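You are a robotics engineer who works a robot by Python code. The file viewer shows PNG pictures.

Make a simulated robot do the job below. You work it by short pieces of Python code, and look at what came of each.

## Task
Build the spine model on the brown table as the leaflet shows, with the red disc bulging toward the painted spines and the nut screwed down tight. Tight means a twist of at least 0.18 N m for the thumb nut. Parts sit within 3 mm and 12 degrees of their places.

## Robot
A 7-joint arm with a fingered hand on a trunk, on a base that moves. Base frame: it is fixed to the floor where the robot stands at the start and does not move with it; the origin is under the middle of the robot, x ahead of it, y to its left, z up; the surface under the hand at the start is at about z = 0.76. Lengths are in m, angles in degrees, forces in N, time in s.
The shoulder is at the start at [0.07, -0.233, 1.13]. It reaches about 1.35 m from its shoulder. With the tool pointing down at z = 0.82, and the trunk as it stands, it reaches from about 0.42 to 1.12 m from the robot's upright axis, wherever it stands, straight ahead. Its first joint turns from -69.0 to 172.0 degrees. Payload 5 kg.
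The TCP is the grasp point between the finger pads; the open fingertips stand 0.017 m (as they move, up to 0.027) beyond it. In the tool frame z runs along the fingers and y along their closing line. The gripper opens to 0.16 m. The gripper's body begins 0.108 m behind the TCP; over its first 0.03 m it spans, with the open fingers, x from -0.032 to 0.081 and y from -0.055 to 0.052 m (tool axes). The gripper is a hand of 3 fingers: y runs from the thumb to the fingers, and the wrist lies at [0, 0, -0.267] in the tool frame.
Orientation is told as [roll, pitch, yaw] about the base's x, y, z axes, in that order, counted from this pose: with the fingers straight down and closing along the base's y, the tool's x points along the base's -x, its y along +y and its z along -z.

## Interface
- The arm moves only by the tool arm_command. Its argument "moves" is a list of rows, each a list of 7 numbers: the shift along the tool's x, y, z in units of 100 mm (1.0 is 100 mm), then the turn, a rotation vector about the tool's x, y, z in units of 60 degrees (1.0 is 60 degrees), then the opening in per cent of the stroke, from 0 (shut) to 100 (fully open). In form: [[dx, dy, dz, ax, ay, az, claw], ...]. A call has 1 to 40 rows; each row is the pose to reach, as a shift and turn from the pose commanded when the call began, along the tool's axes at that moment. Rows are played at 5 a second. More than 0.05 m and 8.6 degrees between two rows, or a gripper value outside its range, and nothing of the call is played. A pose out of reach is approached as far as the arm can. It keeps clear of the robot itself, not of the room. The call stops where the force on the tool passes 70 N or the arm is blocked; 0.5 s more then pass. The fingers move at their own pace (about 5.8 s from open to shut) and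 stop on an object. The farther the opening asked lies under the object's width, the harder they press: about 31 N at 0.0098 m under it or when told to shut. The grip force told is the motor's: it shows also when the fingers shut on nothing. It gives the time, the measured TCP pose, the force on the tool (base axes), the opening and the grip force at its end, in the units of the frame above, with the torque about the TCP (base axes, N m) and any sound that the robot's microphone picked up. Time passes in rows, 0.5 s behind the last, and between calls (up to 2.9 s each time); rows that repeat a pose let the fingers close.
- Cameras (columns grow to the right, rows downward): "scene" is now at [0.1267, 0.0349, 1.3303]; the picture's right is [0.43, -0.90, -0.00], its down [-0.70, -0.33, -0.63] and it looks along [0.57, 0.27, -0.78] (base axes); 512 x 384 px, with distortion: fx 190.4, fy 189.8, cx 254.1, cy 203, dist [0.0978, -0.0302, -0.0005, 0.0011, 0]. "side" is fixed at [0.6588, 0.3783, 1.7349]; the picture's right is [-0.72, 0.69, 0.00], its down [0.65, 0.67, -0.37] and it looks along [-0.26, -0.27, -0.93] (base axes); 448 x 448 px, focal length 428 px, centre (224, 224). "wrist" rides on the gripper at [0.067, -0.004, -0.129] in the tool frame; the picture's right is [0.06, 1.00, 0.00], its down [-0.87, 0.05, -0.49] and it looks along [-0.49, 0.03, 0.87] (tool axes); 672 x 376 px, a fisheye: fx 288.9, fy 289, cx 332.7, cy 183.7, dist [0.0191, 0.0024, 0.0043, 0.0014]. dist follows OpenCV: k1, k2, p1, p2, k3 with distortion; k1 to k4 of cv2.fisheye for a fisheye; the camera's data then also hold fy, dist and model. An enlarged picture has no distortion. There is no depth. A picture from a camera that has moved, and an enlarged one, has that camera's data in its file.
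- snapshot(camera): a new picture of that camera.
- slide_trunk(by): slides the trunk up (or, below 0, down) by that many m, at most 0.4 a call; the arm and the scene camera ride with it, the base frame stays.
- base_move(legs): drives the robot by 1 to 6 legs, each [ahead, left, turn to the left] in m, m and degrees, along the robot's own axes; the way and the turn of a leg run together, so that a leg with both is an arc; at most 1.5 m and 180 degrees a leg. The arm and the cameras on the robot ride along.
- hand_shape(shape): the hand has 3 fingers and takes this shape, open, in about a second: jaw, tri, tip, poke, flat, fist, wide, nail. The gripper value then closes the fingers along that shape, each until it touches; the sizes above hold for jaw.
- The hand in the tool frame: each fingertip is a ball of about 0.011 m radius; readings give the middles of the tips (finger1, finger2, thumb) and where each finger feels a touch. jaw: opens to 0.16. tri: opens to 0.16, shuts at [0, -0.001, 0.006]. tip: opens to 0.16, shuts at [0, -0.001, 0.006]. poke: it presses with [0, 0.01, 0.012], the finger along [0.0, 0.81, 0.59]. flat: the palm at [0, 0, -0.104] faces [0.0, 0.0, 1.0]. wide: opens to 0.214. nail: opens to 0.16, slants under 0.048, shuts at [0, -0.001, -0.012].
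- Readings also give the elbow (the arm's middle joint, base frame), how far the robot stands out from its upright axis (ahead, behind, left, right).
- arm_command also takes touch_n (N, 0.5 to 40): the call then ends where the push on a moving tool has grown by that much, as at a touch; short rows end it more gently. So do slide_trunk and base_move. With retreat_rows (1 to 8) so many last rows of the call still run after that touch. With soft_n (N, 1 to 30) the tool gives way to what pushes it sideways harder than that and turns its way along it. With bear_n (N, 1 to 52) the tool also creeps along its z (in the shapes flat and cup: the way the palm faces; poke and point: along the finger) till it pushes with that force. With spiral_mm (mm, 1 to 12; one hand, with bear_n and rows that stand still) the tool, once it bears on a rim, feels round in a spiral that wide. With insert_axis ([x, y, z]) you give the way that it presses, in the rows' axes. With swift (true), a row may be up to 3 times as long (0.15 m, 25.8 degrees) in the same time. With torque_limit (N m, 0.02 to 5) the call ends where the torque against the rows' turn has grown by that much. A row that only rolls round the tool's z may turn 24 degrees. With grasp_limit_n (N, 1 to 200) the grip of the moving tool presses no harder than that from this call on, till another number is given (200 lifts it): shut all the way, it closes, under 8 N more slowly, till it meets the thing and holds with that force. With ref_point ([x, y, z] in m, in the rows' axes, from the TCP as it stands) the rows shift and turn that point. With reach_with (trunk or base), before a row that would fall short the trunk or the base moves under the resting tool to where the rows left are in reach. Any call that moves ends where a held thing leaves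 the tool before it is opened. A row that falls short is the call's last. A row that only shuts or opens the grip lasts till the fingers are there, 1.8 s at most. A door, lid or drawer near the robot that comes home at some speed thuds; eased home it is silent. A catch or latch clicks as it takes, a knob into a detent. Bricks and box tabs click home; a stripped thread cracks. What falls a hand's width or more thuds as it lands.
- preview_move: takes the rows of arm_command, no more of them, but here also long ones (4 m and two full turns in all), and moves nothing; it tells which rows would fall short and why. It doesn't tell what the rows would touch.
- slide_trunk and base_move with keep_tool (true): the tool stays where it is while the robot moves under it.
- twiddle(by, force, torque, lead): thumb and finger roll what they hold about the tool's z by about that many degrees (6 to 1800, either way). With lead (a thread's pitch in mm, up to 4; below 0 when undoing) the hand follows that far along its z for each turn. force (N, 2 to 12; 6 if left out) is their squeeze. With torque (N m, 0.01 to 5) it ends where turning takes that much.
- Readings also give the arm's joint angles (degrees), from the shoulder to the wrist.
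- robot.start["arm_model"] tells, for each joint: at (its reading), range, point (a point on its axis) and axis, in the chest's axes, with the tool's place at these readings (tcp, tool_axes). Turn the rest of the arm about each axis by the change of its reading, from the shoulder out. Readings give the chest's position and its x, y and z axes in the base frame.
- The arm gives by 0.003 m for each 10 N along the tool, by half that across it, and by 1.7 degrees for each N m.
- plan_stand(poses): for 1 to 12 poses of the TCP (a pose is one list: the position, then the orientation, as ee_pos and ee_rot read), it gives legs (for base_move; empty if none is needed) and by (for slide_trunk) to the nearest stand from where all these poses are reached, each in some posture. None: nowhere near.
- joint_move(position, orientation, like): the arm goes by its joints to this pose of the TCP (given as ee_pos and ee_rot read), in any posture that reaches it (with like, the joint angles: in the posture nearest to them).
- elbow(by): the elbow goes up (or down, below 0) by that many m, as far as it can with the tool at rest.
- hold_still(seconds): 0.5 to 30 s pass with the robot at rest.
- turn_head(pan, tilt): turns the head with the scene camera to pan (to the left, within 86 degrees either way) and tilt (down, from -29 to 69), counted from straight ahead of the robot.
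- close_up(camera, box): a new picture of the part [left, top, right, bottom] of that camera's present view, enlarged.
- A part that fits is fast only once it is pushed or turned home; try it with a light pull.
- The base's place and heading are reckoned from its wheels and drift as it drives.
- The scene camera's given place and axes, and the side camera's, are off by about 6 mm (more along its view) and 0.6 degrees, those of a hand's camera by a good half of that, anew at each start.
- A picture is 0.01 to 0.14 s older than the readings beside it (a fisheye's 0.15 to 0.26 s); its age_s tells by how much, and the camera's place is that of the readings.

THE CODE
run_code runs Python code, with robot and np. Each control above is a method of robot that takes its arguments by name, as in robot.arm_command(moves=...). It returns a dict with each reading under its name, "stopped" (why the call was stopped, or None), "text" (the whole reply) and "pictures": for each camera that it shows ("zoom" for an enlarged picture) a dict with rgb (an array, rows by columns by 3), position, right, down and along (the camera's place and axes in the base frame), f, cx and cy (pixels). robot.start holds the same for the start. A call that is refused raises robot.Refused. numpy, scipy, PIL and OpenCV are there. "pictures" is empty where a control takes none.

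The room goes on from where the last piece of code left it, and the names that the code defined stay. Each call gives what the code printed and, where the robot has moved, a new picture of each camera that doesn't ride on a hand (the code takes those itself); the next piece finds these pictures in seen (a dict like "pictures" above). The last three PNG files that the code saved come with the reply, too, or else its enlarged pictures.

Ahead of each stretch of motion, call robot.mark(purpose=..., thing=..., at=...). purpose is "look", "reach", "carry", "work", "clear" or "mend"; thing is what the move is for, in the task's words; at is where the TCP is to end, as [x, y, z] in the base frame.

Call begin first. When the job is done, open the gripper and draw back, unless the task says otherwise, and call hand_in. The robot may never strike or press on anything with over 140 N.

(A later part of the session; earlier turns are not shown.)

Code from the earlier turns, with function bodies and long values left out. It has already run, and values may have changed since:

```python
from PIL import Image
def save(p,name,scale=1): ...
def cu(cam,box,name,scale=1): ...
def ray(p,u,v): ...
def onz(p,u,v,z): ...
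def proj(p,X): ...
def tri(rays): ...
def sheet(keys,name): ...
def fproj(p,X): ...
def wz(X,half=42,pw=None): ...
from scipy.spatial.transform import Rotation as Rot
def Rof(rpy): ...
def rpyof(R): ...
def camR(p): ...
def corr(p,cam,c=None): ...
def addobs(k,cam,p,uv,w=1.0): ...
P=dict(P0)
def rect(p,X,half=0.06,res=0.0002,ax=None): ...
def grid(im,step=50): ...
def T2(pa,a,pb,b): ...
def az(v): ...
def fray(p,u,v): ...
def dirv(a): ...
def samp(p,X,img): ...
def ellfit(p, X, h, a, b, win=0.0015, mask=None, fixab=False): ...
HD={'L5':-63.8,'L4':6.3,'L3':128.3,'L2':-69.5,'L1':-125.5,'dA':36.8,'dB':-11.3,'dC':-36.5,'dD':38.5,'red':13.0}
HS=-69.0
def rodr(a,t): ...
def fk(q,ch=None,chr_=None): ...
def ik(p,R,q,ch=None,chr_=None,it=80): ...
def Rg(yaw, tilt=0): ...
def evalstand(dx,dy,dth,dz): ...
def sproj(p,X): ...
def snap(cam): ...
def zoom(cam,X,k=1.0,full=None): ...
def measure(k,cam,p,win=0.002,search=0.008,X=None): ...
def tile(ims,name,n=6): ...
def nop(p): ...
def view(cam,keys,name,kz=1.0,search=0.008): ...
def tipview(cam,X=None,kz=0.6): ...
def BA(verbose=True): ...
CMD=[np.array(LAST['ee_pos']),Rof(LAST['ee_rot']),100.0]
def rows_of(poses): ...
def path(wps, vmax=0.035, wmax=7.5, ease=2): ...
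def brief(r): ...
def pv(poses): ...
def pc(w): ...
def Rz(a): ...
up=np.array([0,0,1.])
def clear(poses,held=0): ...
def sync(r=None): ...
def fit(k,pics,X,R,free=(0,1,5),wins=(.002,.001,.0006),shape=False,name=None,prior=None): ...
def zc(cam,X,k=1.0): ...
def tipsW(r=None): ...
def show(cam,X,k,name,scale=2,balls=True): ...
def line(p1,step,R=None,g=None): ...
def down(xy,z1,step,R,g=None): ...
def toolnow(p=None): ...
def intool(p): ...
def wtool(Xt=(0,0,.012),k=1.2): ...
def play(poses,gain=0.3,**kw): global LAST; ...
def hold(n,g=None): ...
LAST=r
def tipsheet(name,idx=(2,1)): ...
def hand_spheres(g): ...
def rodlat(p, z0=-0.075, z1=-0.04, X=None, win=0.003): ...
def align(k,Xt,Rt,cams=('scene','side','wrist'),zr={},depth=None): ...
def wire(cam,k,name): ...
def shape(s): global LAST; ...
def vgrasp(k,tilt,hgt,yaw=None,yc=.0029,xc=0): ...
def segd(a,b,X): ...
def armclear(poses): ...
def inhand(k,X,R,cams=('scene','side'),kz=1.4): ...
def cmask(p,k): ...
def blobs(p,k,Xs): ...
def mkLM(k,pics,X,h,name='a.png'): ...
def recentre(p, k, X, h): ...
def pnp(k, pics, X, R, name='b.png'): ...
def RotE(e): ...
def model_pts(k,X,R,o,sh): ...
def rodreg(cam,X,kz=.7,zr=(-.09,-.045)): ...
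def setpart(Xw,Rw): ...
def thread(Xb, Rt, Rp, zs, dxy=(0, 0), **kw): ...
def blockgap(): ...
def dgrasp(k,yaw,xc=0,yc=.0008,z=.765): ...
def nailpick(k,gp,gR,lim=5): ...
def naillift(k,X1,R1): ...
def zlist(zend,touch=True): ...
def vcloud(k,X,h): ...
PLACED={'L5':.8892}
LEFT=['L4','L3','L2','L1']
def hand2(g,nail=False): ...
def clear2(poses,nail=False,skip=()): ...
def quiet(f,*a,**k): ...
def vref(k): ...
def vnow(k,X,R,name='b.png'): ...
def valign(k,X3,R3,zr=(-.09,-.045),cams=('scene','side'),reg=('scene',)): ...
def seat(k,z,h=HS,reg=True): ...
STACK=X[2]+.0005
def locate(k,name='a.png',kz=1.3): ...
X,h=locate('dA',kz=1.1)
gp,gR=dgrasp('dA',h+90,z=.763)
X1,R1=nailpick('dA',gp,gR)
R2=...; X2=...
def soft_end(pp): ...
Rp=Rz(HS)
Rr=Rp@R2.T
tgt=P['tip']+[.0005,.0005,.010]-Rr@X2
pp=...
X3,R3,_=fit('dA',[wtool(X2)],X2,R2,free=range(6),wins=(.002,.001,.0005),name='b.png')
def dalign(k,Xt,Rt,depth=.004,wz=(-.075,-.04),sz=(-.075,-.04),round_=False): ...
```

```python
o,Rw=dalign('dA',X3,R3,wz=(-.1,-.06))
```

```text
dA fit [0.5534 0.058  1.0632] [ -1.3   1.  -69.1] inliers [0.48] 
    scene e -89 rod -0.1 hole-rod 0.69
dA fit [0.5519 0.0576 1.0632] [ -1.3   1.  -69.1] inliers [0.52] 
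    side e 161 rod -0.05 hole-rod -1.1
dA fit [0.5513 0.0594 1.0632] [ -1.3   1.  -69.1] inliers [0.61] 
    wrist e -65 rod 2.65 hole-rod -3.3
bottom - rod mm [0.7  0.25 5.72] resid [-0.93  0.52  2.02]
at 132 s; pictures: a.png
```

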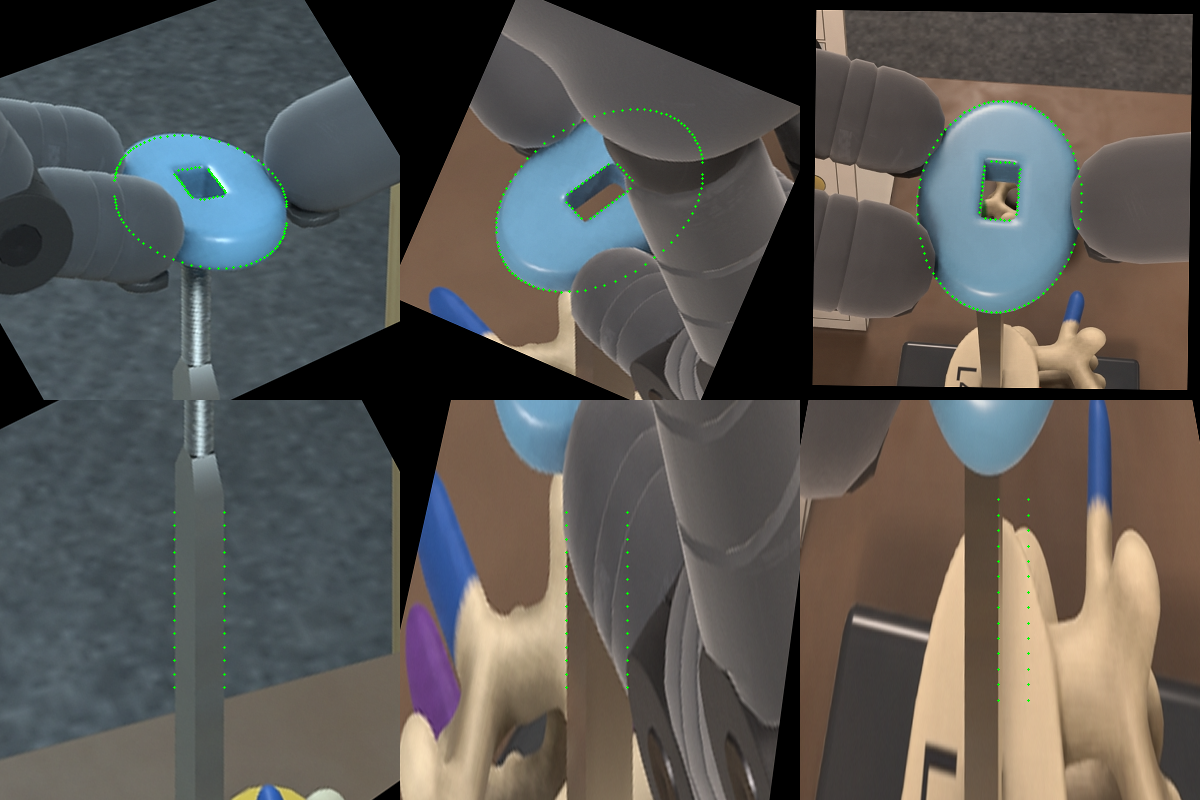

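```python
rodlat.__defaults__=(-.075,-.04,None,.0045)
def settle(s=1.0):
    global LAST
    LAST=robot.hold_still(seconds=s);brief(LAST)
settle()
X3,R3,_=fit('dA',[wtool(X2)],X3,R3,free=range(6),wins=(.002,.001,.0005))
o,Rw=dalign('dA',X3,R3,wz=(-.1,-.06))
```

```text
time: 132.8 | ee_pos: [0.5501, 0.0599, 1.0594] | ee_rot: [0.3, 0.4, 21.3] | wrist_force: [-0.1, 0.2, -0.2] | mean force: [0.32, 0.2, -0.37] | ft_torque: [-0.01, 0.01, -0.01] | width: 0.0231 | grip_force: 4.8 | fingertips: [[0.0149, 0.02, -0.0122], [-0.0151, 0.0219, -0.0118], [-0.0003, -0.0258, -0.012]] | touch: [[0.0099, 0.013, -0.0074], [-0.0106, 0.0137, -0.0096], [-0.0016, -0.0165, -0.0094]] | joint angles: [139.4, 31.0, -114.7, 122.0, -69.8, 36.9, 83.2] | chest position: [-0.0429, -0.0091, 1.1285]
dA fit [-0.0017  0.0003 -0.0043] [-180.    -0.9  -90.2] inliers [0.7] 
dA fit [0.5537 0.0581 1.0631] [ -0.4   1.4 -68.8] inliers [0.6] 
    scene e -89 rod -0.1 hole-rod 0.56
dA fit [0.5519 0.0576 1.0631] [ -0.4   1.4 -68.8] inliers [0.54] 
    side e 161 rod -0.05 hole-rod -1.14
dA fit [0.5512 0.0592 1.0631] [ -0.4   1.4 -68.8] inliers [0.69] 
    wrist e -65 rod -2.25 hole-rod 1.74
bottom - rod mm [ 1.06 -0.72  5.69] resid [ 0.18 -0.1  -0.38]
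at 133 s; pictures: scene, side, a.png
```

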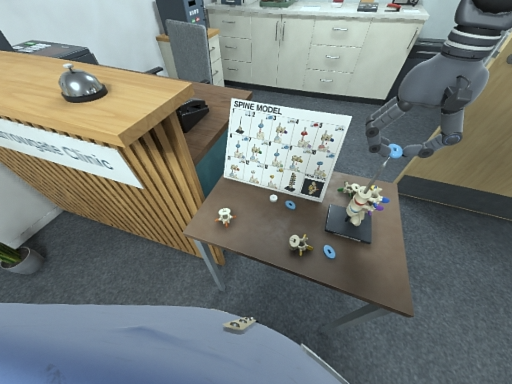

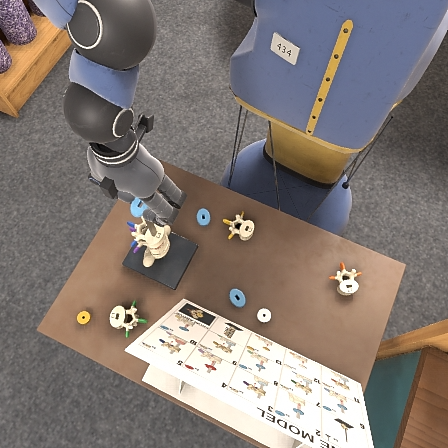

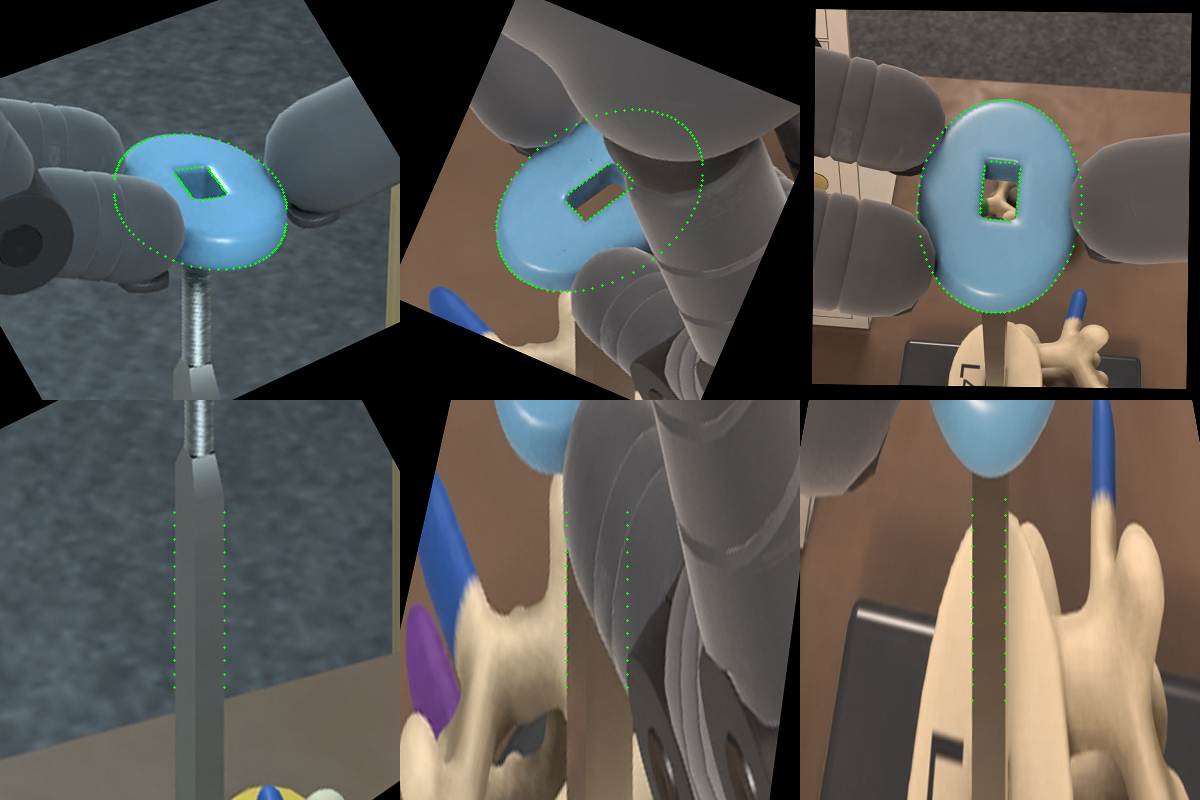

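```python
Xb,Rt=setpart(P['tip']+[.0009,-.0004,.0057],RotE([-.3,.8,-69]))
zend=0.9555+((Rz(HS)@Rt.T)@Xb)[2]
r=thread(Xb,Rt,Rz(HS),zlist(zend,False),touch_n=4)
if CMD[0][2]<.96:
    robot.mark(purpose='clear',thing='second blue disc',at=[0.55,0.058,1.08])
    play(hold(1,pc(.04)),gain=0)
    X,R=seat('dA',STACK+.0045)
show('scene',P['tip']-up*.11,1.5,'b.png',balls=False);
```

```text
time: 138.3 | ee_pos: [0.5487, 0.0602, 0.955] | ee_rot: [-0.3, 0.3, 20.9] | wrist_force: [1.1, -1.8, 0.3] | ft_torque: [-0.02, 0.01, -0.01] | width: 0.0231 | grip_force: 5.1 | fingertips: [[0.0152, 0.0217, -0.0124], [-0.0151, 0.0219, -0.0118], [0.0011, -0.0251, -0.0127]] | touch: [[0.0116, 0.013, -0.0104], [-0.0117, 0.014, -0.0097], [-0.0015, -0.0153, -0.0096]] | joint angles: [131.9, 30.3, -117.2, 126.1, -66.0, 26.3, 87.7] | joints allow a turn about the tool's z of: [80.0, -260.0] | chest position: [-0.0434, -0.0088, 1.129]
   err mm [-0.3  0.8 -0.2] deg [-0.04  0.14 -0.12] CMD [0.5491 0.0586 0.9555]
time: 139.8 | ee_pos: [0.5483, 0.0607, 0.9548] | ee_rot: [-0.3, 0.3, 20.9] | wrist_force: [-0.3, 0.3, -0.1] | mean force: [0.47, -0.63, 0.13] | ft_torque: [0.0, 0.0, 0.01] | width: 0.0389 | grip_force: 0.0 | fingertips: [[0.0151, 0.0303, -0.0121], [-0.0151, 0.0305, -0.0112], [-0.0005, -0.0323, -0.013]] | joint angles: [131.9, 30.3, -117.2, 126.1, -66.0, 26.3, 87.8] | joints allow a turn about the tool's z of: [80.0, -260.0] | chest position: [-0.0435, -0.0084, 1.1291]
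   err mm [-0.7  1.3 -0.4] deg [-0.04  0.14 -0.12] CMD [0.5491 0.0586 0.9555]
dA fit [0.5506 0.0583 0.9282] [  0.    0.  -70.8] inliers [0.3 0.4]
at 140 s; pictures: scene, side, a.png, b.png
```

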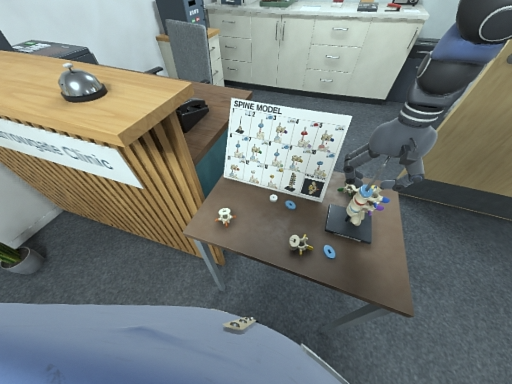

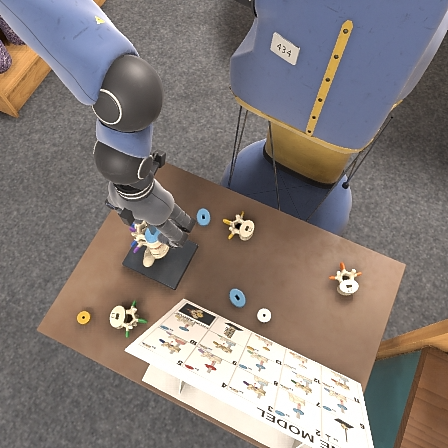

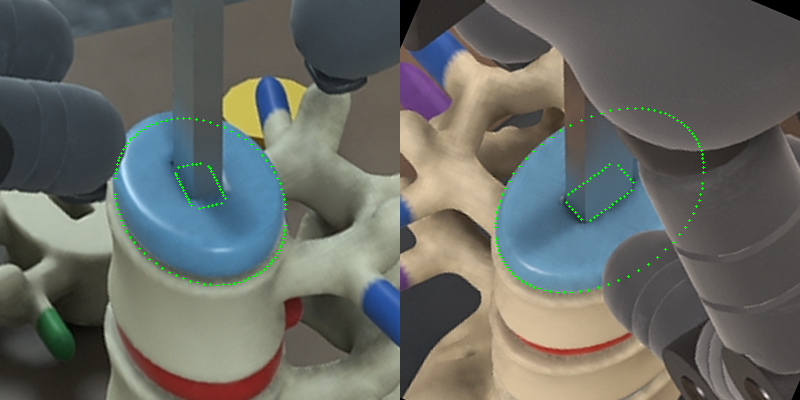

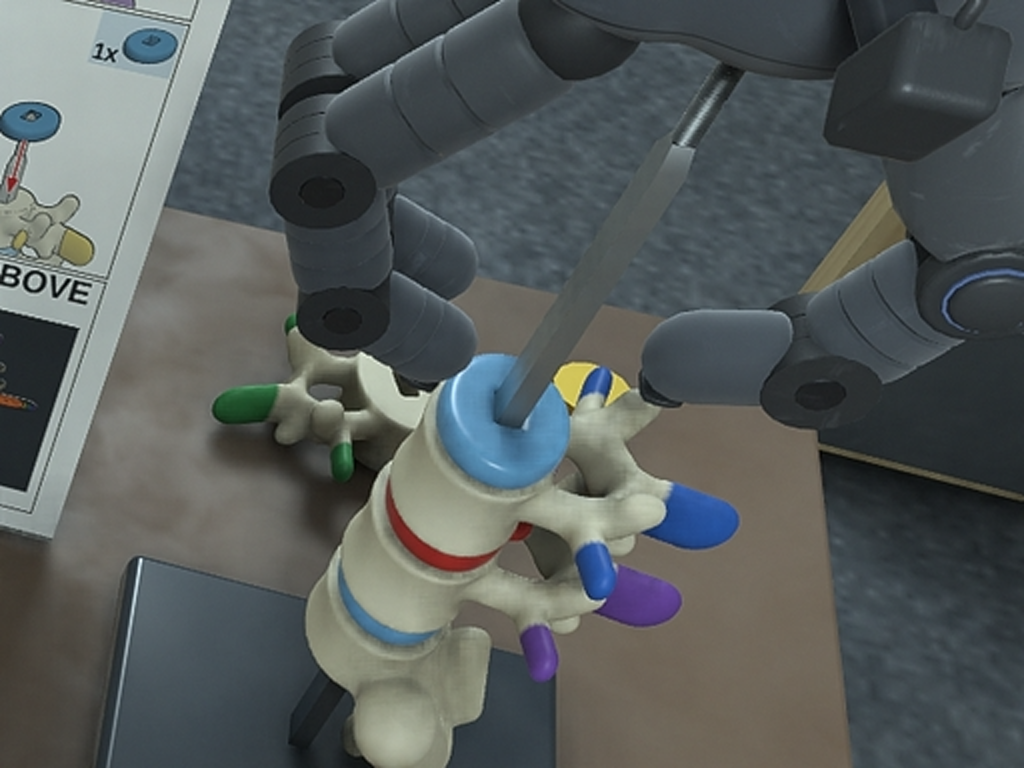

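```python
STACK=.934
for t in(0,-4,-8):
    gp,gR=vgrasp('L3',t,.017,HD['L3']-180-7,yc=.0035,xc=-.0011);print(t,clear2([(gp+up*z,gR,pc(.056)) for z in(0,.02,.04,.08,.12,.16)],skip=['L3']),armclear([(gp,gR,0)]*12))
gp,gR=vgrasp('L3',-3,.017,HD['L3']-180-7,yc=.0035,xc=-.0011)
p0=CMD[0].copy()+up*.02
_c=list(CMD);CMD[0]=p0;CMD[2]=100
wps=[(p0+up*.06,Rof([0,0,15]),pc(.14)),(np.array([.61,.065,1.10]),Rof([0,0,-10]),pc(.11)),(np.array([.712,.08,.98]),Rof([0,3,-50]),pc(.065)),(gp+up*.04,gR,pc(.058))]
pp=soft_end(path(wps));print(len(pp),clear2(pp),armclear(pp));CMD[:]=_c;pv([(p0,CMD[1],25)]+pp)
```

```text
0 {'stack': 0.039, 'leaf': 0.018} {'forearm_axis_rod': np.float64(0.152), 'forearm_axis_leaf': np.float64(0.128), 'joint_margin': 19}
-4 {'stack': 0.041, 'leaf': 0.028} {'forearm_axis_rod': np.float64(0.163), 'forearm_axis_leaf': np.float64(0.143), 'joint_margin': 21}
-8 {'stack': 0.044, 'leaf': 0.039} {'forearm_axis_rod': np.float64(0.174), 'forearm_axis_leaf': np.float64(0.159), 'joint_margin': 23}
20 {'stack': 0.046, 'rod': 0.032, 'L3': 0.024, 'leaf': 0.037} {'forearm_axis_rod': np.float64(0.169), 'forearm_axis_leaf': np.float64(0.151), 'joint_margin': 8}
21 rows; every row is in reach
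fingertips at the last pose, as now bent (base frame): [[0.731, 0.123, 0.834], [0.746, 0.098, 0.831], [0.686, 0.078, 0.834]]
at 140 s; pictures: scene, side
```

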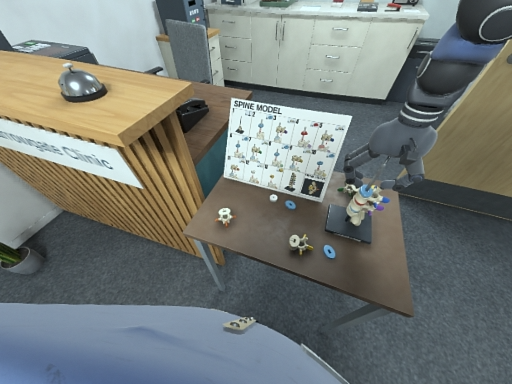

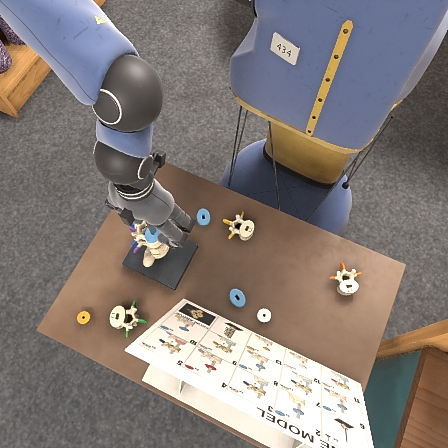

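```python
play([(p0-up*.008,CMD[1],CMD[2]),(p0,CMD[1],CMD[2])])
robot.mark(purpose='reach',thing='green vertebra',at=[float(a) for a in gp])
shape('jaw')
play(soft_end(path(wps)))
X,h=locate('L3');save(snap('wrist'),'b.png',1.5);show('scene',CMD[0]+up*.06,1.8,'c.png',balls=False);
```

```text
time: 140.6 | ee_pos: [0.5479, 0.0602, 0.9748] | ee_rot: [-0.2, 0.3, 20.9] | wrist_force: [0.4, 1.4, 0.2] | ft_torque: [-0.01, 0.0, 0.01] | width: 0.0392 | grip_force: 0.1 | fingertips: [[0.0151, 0.0303, -0.0121], [-0.0151, 0.0305, -0.0112], [-0.0005, -0.0323, -0.013]] | joint angles: [133.7, 30.3, -117.1, 125.5, -66.3, 28.4, 87.2] | joints allow a turn about the tool's z of: [80.0, -260.0] | chest position: [-0.0435, -0.0085, 1.1288]
   err mm [-0.6  1.2 -0.5] deg [ 0.04  0.15 -0.12] CMD [0.5489 0.0589 0.9753]
time: 141.5 | ee_pos: [0.5476, 0.0603, 0.9748] | ee_rot: [-0.3, 0.3, 20.9] | wrist_force: [0.3, -0.4, 0.1] | ft_torque: [0.01, -0.03, 0.01] | width: 0.1581 | grip_force: 0.1 | fingertips: [[0.0146, 0.0903, 0.0055], [-0.015, 0.0901, 0.006], [-0.0004, -0.0909, 0.0055]] | joint angles: [133.7, 30.3, -117.0, 125.5, -66.3, 28.5, 87.2] | chest position: [-0.0436, -0.0085, 1.1288]
time: 145.9 | ee_pos: [0.7117, 0.0968, 0.8218] | ee_rot: [-0.4, 3.1, -58.4] | wrist_force: [0.1, -0.2, -0.1] | ft_torque: [0.0, 0.02, -0.02] | width: 0.0579 | grip_force: 0.0 | fingertips: [[0.0153, 0.0405, 0.0058], [-0.0146, 0.0404, 0.0061], [0.0, -0.0402, 0.005]] | joint angles: [116.8, 27.2, -123.2, 104.4, -62.1, 19.5, 149.5] | joints allow a turn about the tool's z of: [20.0, -330.0] | chest position: [-0.0429, -0.0088, 1.1285]
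   err mm [-1.1  0.5 -0.3] deg [-0.09  0.32  0.22] CMD [0.7127 0.0951 0.8218]
L3 fit [0.7168 0.0986 0.7875] [  0.   0. 128.] inliers [0.52] 
   shift mm [0.4 2.5 3.6]
at 146 s; pictures: scene, side, a.png, b.png, c.png
```

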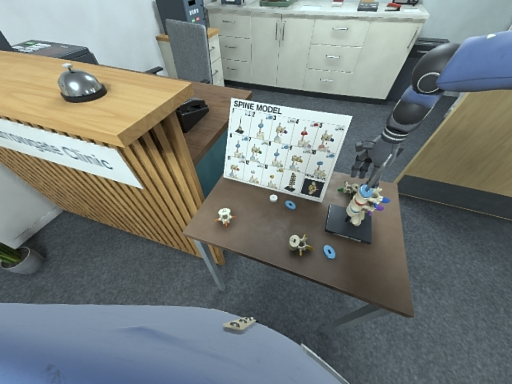

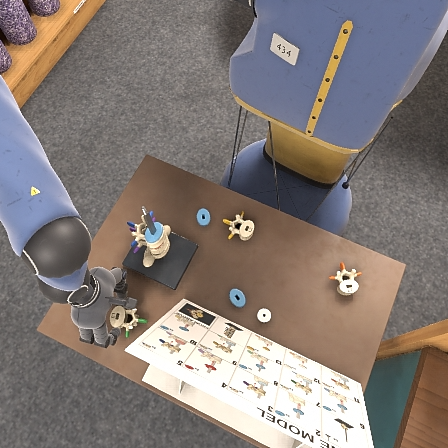

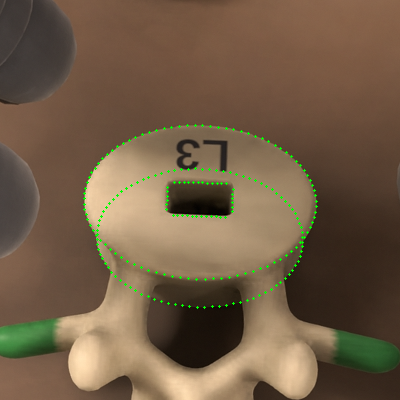

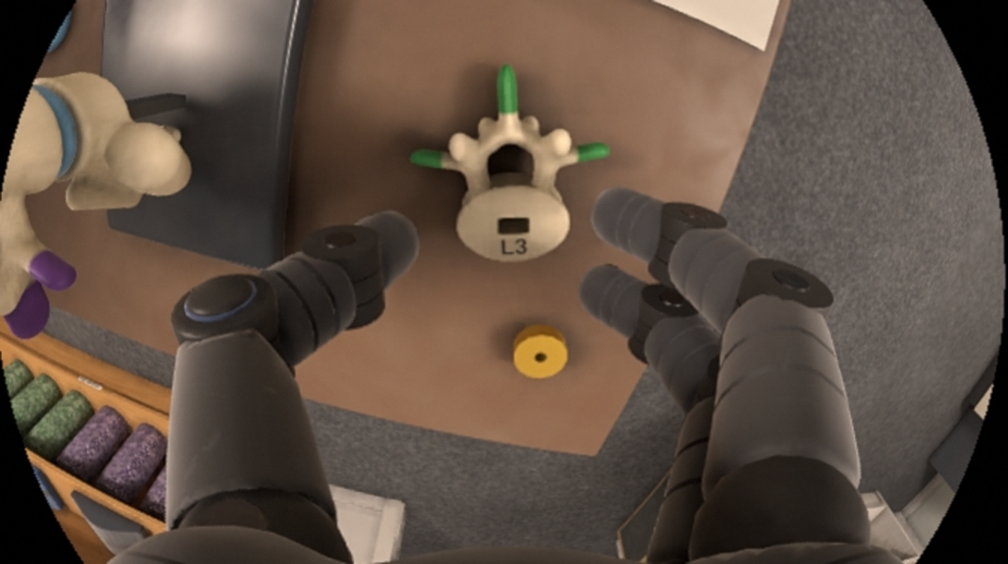

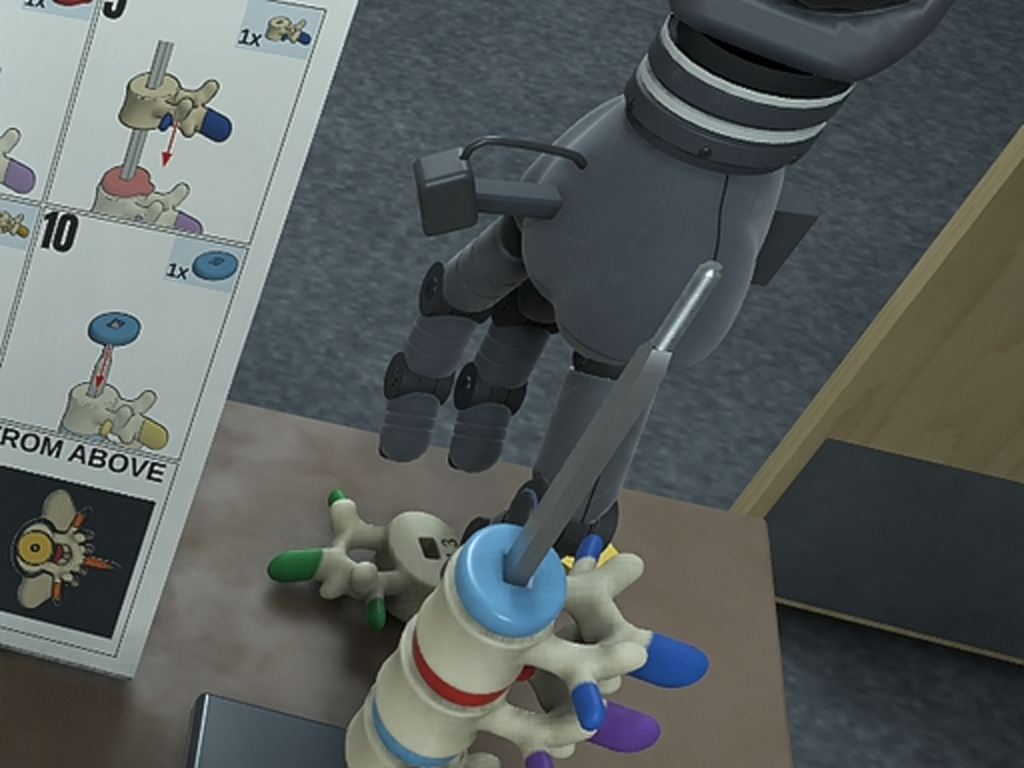

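```python
P['L3']=P['L3']+[.0008,.0012,0]
gp,gR=vgrasp('L3',-3,.0175,HD['L3']-180-7,yc=.0035,xc=-.0011)
pp=path([(gp,gR,pc(.054))],vmax=.018,ease=1);pp=soft_end(pp);pp.pop(-2);play(pp)
X1,R1=vref('L3')
play(hold(3,0),grasp_limit_n=12)
X2,R2=vnow('L3',X1,R1)
```

```text
time: 147.3 | ee_pos: [0.712, 0.0977, 0.7825] | ee_rot: [0.1, 3.2, -58.8] | wrist_force: [-0.1, 0.2, 0.3] | ft_torque: [0.0, -0.02, 0.03] | width: 0.0555 | grip_force: 0.0 | fingertips: [[0.015, 0.0366, 0.0059], [-0.015, 0.0377, 0.0062], [0.0002, -0.0396, 0.0047]] | joint angles: [112.0, 28.1, -120.9, 103.9, -63.2, 15.3, 149.1] | joints allow a turn about the tool's z of: [30.0, -330.0] | chest position: [-0.0429, -0.0087, 1.1286]
   err mm [-1.2  0.6  0.2] deg [ 0.26  0.05 -0.24] CMD [0.7135 0.0963 0.7825]
ref: expected [-0.001   0.0037 -0.0015] pnp [-0.      0.0041 -0.0025] [  0.2  -2.3 128. ]
time: 149.1 | ee_pos: [0.712, 0.0976, 0.7824] | ee_rot: [0.1, 3.2, -58.8] | wrist_force: [-0.1, -0.4, 0.4] | mean force: [0.01, 0.18, 0.16] | ft_torque: [-0.01, 0.03, 0.01] | width: 0.0355 | grip_force: 11.5 | fingertips: [[0.015, 0.0281, 0.0057], [-0.0144, 0.0282, 0.0068], [0.0003, -0.0294, 0.0049]] | touch: [[0.01, 0.022, 0.0058], [-0.0098, 0.0229, 0.0064], [-0.0005, -0.0201, 0.0051]] | joint angles: [112.0, 28.1, -120.9, 103.9, -63.1, 15.3, 149.1] | joints allow a turn about the tool's z of: [30.0, -330.0] | chest position: [-0.0428, -0.0087, 1.1286]
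   err mm [-0.8  0.3 -0. ] deg [ 0.18  0.03 -0.17] CMD [0.7132 0.0964 0.7825]
in hand [ 0.0002  0.0038 -0.0025] world [0.7164 0.0984 0.785 ] [ -0.   -0.8 128.8]
at 149 s; pictures: scene, side, a.png, b.png
```

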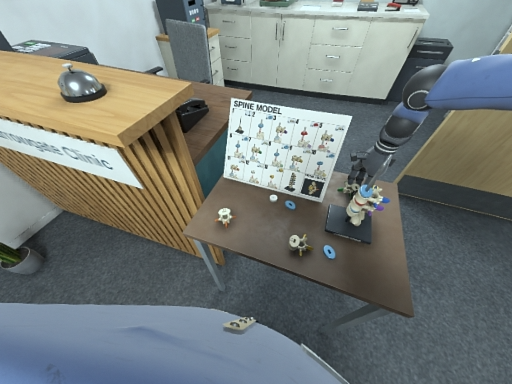

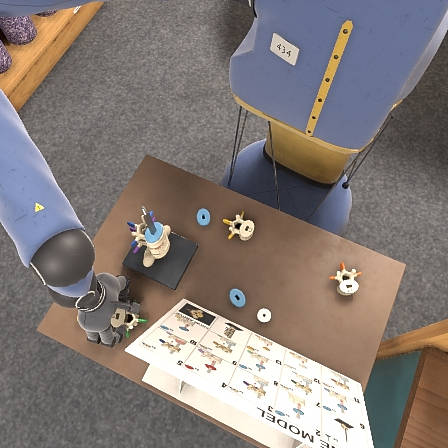

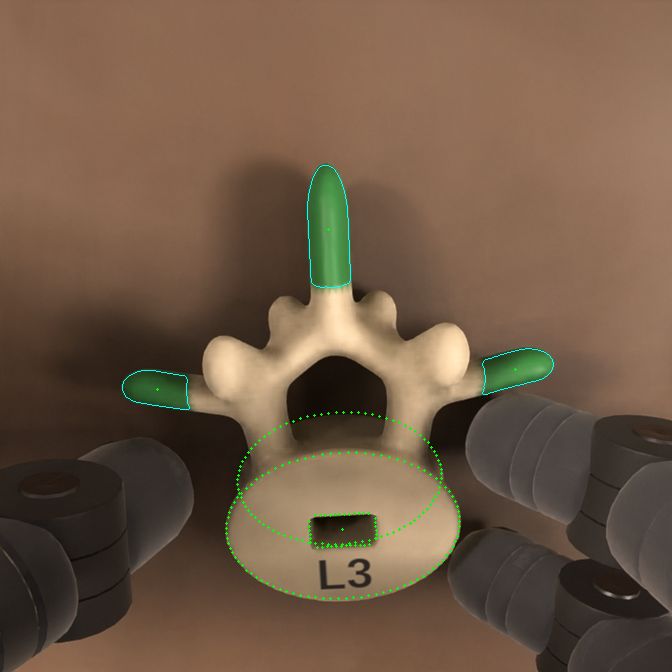

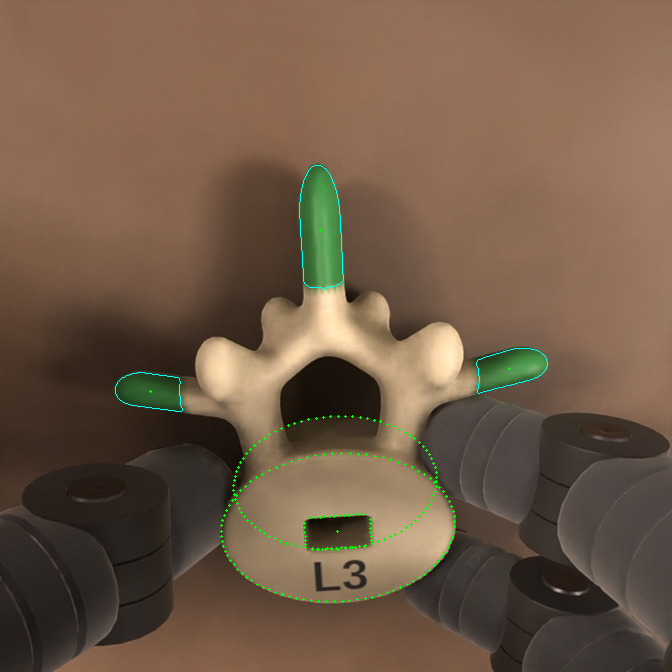

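```python
LEFT.remove('L3')
robot.mark(purpose='carry',thing='green vertebra',at=[0.554,0.06,0.957])
Rr=Rz(HS)@R2.T;tgt=P['tip']+[.0003,.0003,.025+.006]-Rr@X2;print(rpyof(Rr),tgt)
p0=CMD[0].copy()
pp=soft_end(path([(p0+[.001,-.003,.05],Rof([0,3,-54]),0),(np.array([.71,.08,1.02]),Rof([0,3,20]),0),(np.array([.64,.07,1.10]),Rof([0,3,72]),0),(tgt,Rr,0)],vmax=.032,wmax=8.2));c=clear2(pp[:-6]);print(c,armclear(pp),len(pp))
if min(c.values())>.015:
    play(pp)
    X3,R3=vnow('L3',X2,R2);o,Rw=valign('L3',X3,R3)
```

```text
[  0.1294   2.3739 103.5075] [0.5549 0.0599 1.0824]
{'stack': 0.047, 'rod': 0.056, 'leaf': 0.028} {'forearm_axis_rod': np.float64(0.162), 'forearm_axis_leaf': np.float64(0.141), 'joint_margin': 16} 26
time: 154.6 | ee_pos: [0.5537, 0.0613, 1.0816] | ee_rot: [-0.1, 2.7, 103.3] | wrist_force: [0.3, -0.5, -0.9] | ft_torque: [0.03, -0.01, 0.0] | width: 0.0353 | grip_force: 12.1 | fingertips: [[0.015, 0.0281, 0.0057], [-0.0144, 0.0282, 0.0068], [0.0003, -0.0294, 0.0049]] | touch: [[0.0105, 0.0221, 0.0061], [-0.0088, 0.0229, 0.007], [-0.001, -0.0205, 0.0047]] | joint angles: [146.8, 26.1, -122.4, 120.3, -64.8, 40.9, 0.5] | joints allow a turn about the tool's z of: [170.0, -180.0] | chest position: [-0.0448, -0.0095, 1.1282]
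   err mm [-0.1  0.7 -0.4] deg [-0.27 -0.28 -0.21] CMD [0.5549 0.0601 1.0822]
in hand [ 0.0003  0.004  -0.002 ] world [0.551  0.059  1.0842] [  0.1  -1.  -69. ]
   rod in scene -0.05
L3 fit [0.5514 0.0594 1.0846] [  0.1  -1.  -69. ] inliers [0.1  0.32] 
bottom - rod [0.7476 0.4334 5.7355]
L3 fit [0.5515 0.0594 1.0844] [ -0.3   1.1 -66.5] inliers [0.08 0.4 ] 
   free tilt: [0.2757 1.2061 5.477 ]
at 155 s; pictures: scene, side, b.png, a.png
```

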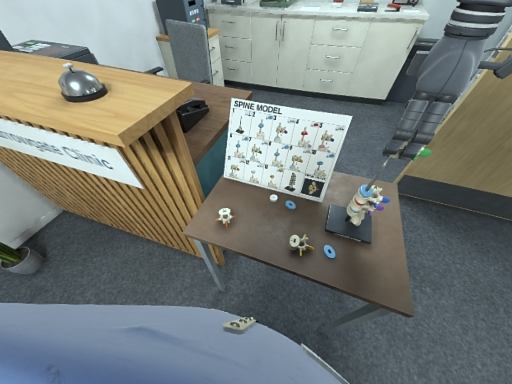

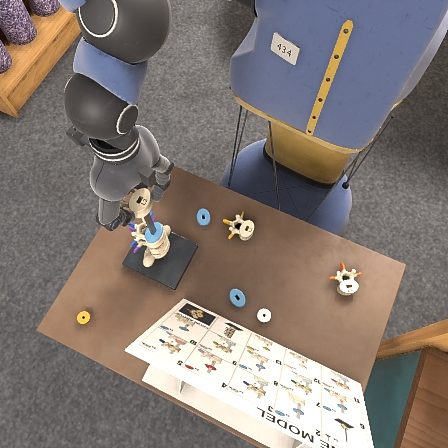

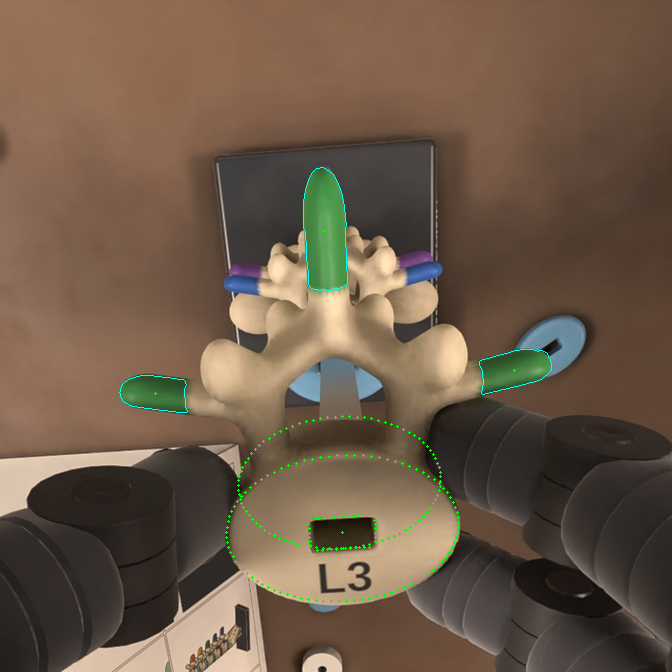

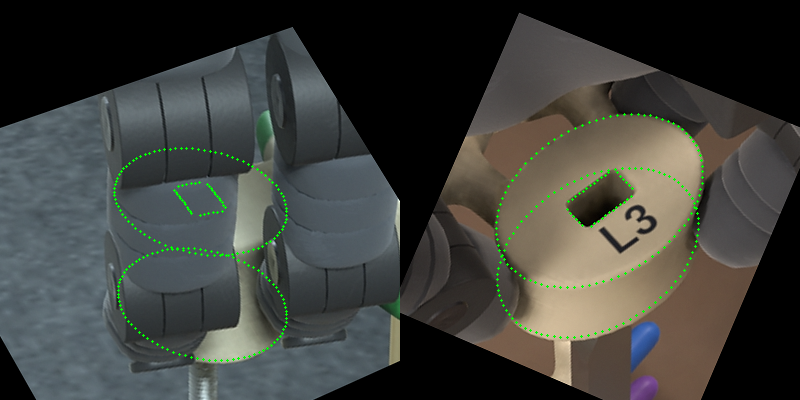

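```python
Xb,Rt=setpart(P['tip']+[.0006,.0008,.0055],RotE([0,0,-68.6]))
zs=zlist(STACK);print(len(zs))
r=thread(Xb,Rt,Rz(HS),zs[:-1],touch_n=4.5);print('bottom z',(CMD[0]+CMD[1]@Xb)[2])
show('scene',CMD[0]+up*.03+dirv(HS)*.02,1.6,'a.png',balls=False);save(snap('wrist'),'b.png',1.5)
```

```text
33
time: 161.6 | ee_pos: [0.5551, 0.0593, 0.9565] | ee_rot: [0.0, 2.7, 103.3] | wrist_force: [-0.6, 1.3, 2.3] | ft_torque: [0.0, 0.03, 0.0] | width: 0.0351 | grip_force: 11.9 | fingertips: [[0.015, 0.0281, 0.0057], [-0.0144, 0.0282, 0.0068], [0.0003, -0.0294, 0.0049]] | touch: [[0.0099, 0.022, 0.0062], [-0.0089, 0.023, 0.0065], [-0.0008, -0.02, 0.0056]] | joint angles: [137.5, 25.9, -125.1, 125.3, -59.7, 28.0, 5.8] | joints allow a turn about the tool's z of: [170.0, -180.0] | chest position: [-0.0442, -0.0107, 1.1292] | stopped in row 32: the force on the tool changed by as much as was asked; the commanded pose now lies on the row's line, as far along as the tool got
   err mm [ 1.6 -0.8  2.8] deg [-0.15 -0.09  0.23] CMD [0.5543 0.0593 0.9572]
bottom z 0.9343096515786136
at 162 s; pictures: scene, side, a.png, b.png
```

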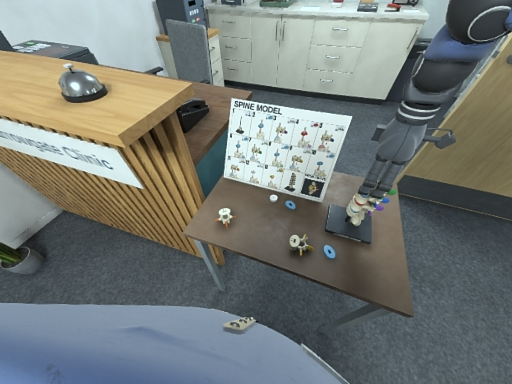

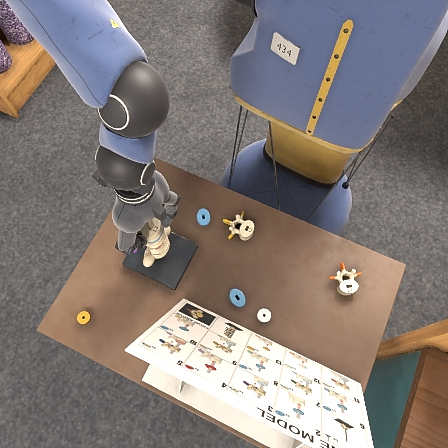

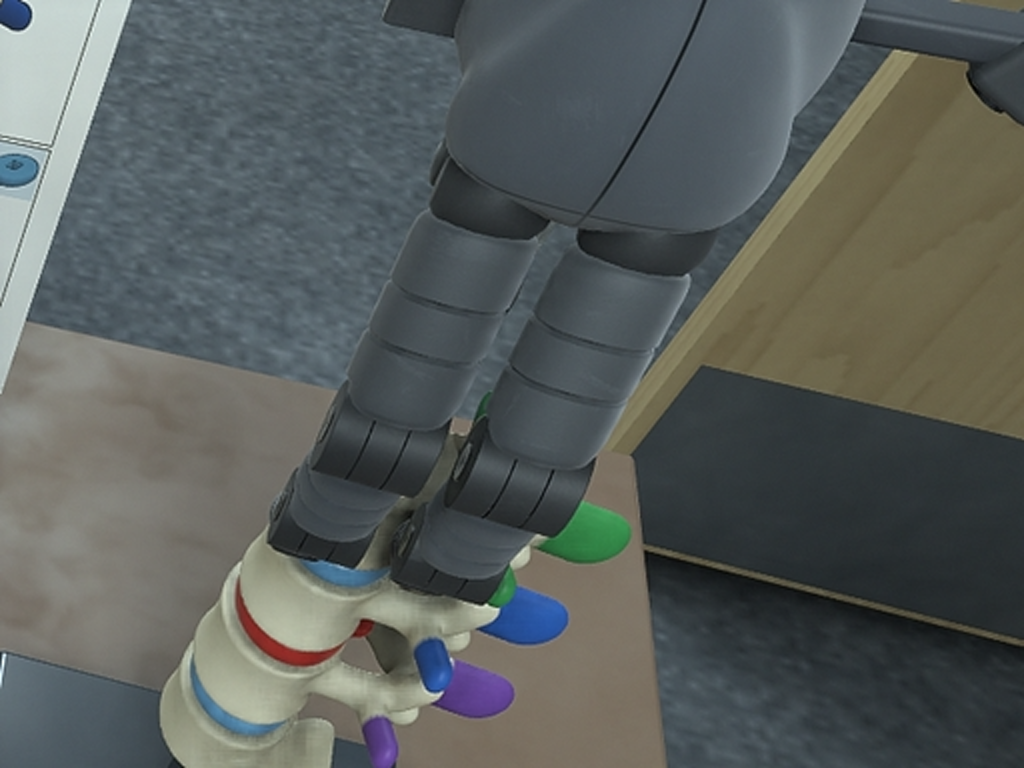

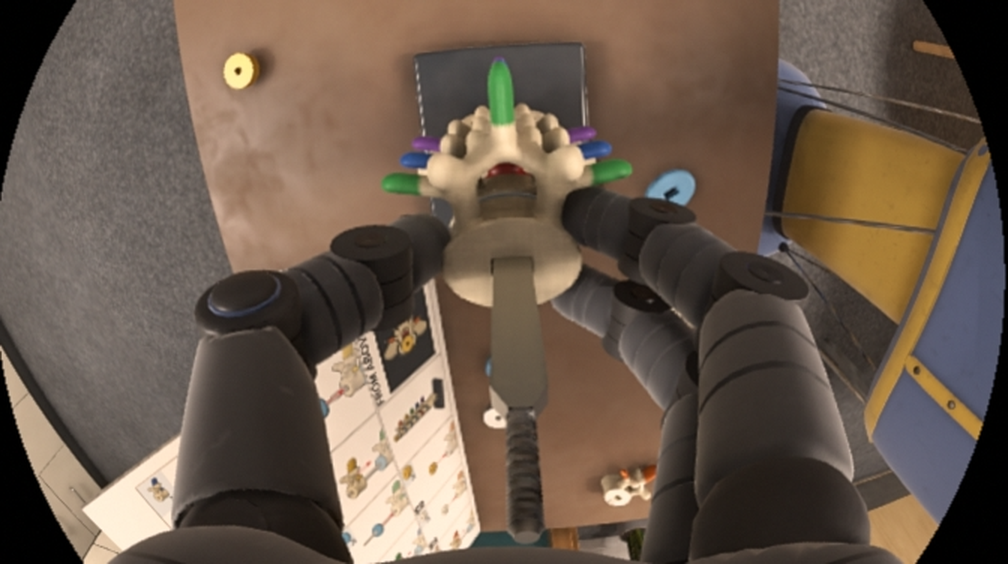

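```python
robot.mark(purpose='clear',thing='green vertebra',at=[0.554,0.06,1.06])
shape('nail');PLACED['L3']=.959
X,R=seat('L3',.959)
gp,gR=dgrasp('dB',HD['dB']+90-15,xc=.003,yc=-.0005,z=.763)
print(clear2([(gp-up*.005,gR,pc(.035))],True))
robot.mark(purpose='reach',thing='third blue disc',at=[float(a) for a in gp])
p0=CMD[0].copy()
wps=[(p0+[0,0,.075],Rof([0,2,101]),pc(.15)),(np.array([.515,.11,1.095]),Rof([0,0,92]),pc(.13)),(np.array([.47,.225,.98]),Rof([0,0,72]),pc(.07)),(gp+[-.012,-.005,.09],gR,pc(.045)),(gp+[-.003,0,.04],gR,pc(.035))]
pp=soft_end(path(wps,vmax=.028));gs=[(p,R,max(22,100-3.3*i)) for i,(p,R,g) in enumerate(pp)];c=clear2(gs[2:],True);print(len(pp),c,armclear(pp))
if min(c.values())>.015:
    play([(p,R,pc(.035)) for p,R,g in pp],grasp_limit_n=200)
    X,h=locate('dB','b.png',kz=1.1);save(snap('wrist'),'c.png',1.5)
```

```text
time: 162.5 | ee_pos: [0.5547, 0.0591, 0.9563] | ee_rot: [0.0, 2.7, 103.3] | wrist_force: [0.3, 0.1, -0.4] | ft_torque: [0.01, -0.06, -0.02] | width: 0.1599 | grip_force: 0.0 | fingertips: [[0.0149, 0.0883, 0.0066], [-0.0151, 0.0874, 0.0079], [0.0, -0.0898, 0.0057]] | joint angles: [137.5, 25.9, -125.1, 125.5, -59.7, 28.0, 6.0] | chest position: [-0.0439, -0.0108, 1.1292]
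L3 fit [0.5516 0.0592 0.9601] [  0.    0.  -71.2] inliers [0.11 0.36] 
{'leaf': 0.005}
23 {'stack': 0.059, 'rod': 0.047, 'leaf': 0.028} {'forearm_axis_rod': np.float64(0.143), 'forearm_axis_leaf': np.float64(0.21), 'joint_margin': 19}
time: 167.4 | ee_pos: [0.4918, 0.2491, 0.8015] | ee_rot: [0.1, 0.1, 64.4] | wrist_force: [-0.5, -0.3, 0.3] | ft_torque: [0.05, -0.01, -0.01] | width: 0.0348 | grip_force: 0.1 | fingertips: [[0.0156, 0.0278, -0.0121], [-0.0148, 0.0282, -0.0126], [-0.0005, -0.0286, -0.0137]] | joint angles: [119.6, 6.8, -119.9, 117.1, -54.5, 15.2, 58.8] | joints allow a turn about the tool's z of: [120.0, -240.0] | chest position: [-0.0435, -0.0078, 1.1299]
   err mm [ 0.  -0.3 -1.6] deg [-0.05  0.06 -0.06] CMD [0.4922 0.2486 0.8025]
dB fit [0.4939 0.2465 0.7639] [  0.    0.  -11.2] inliers [0.96] 
   shift mm [-0.5  0.7  0.9]
at 167 s; pictures: scene, side, a.png, b.png, c.png
```

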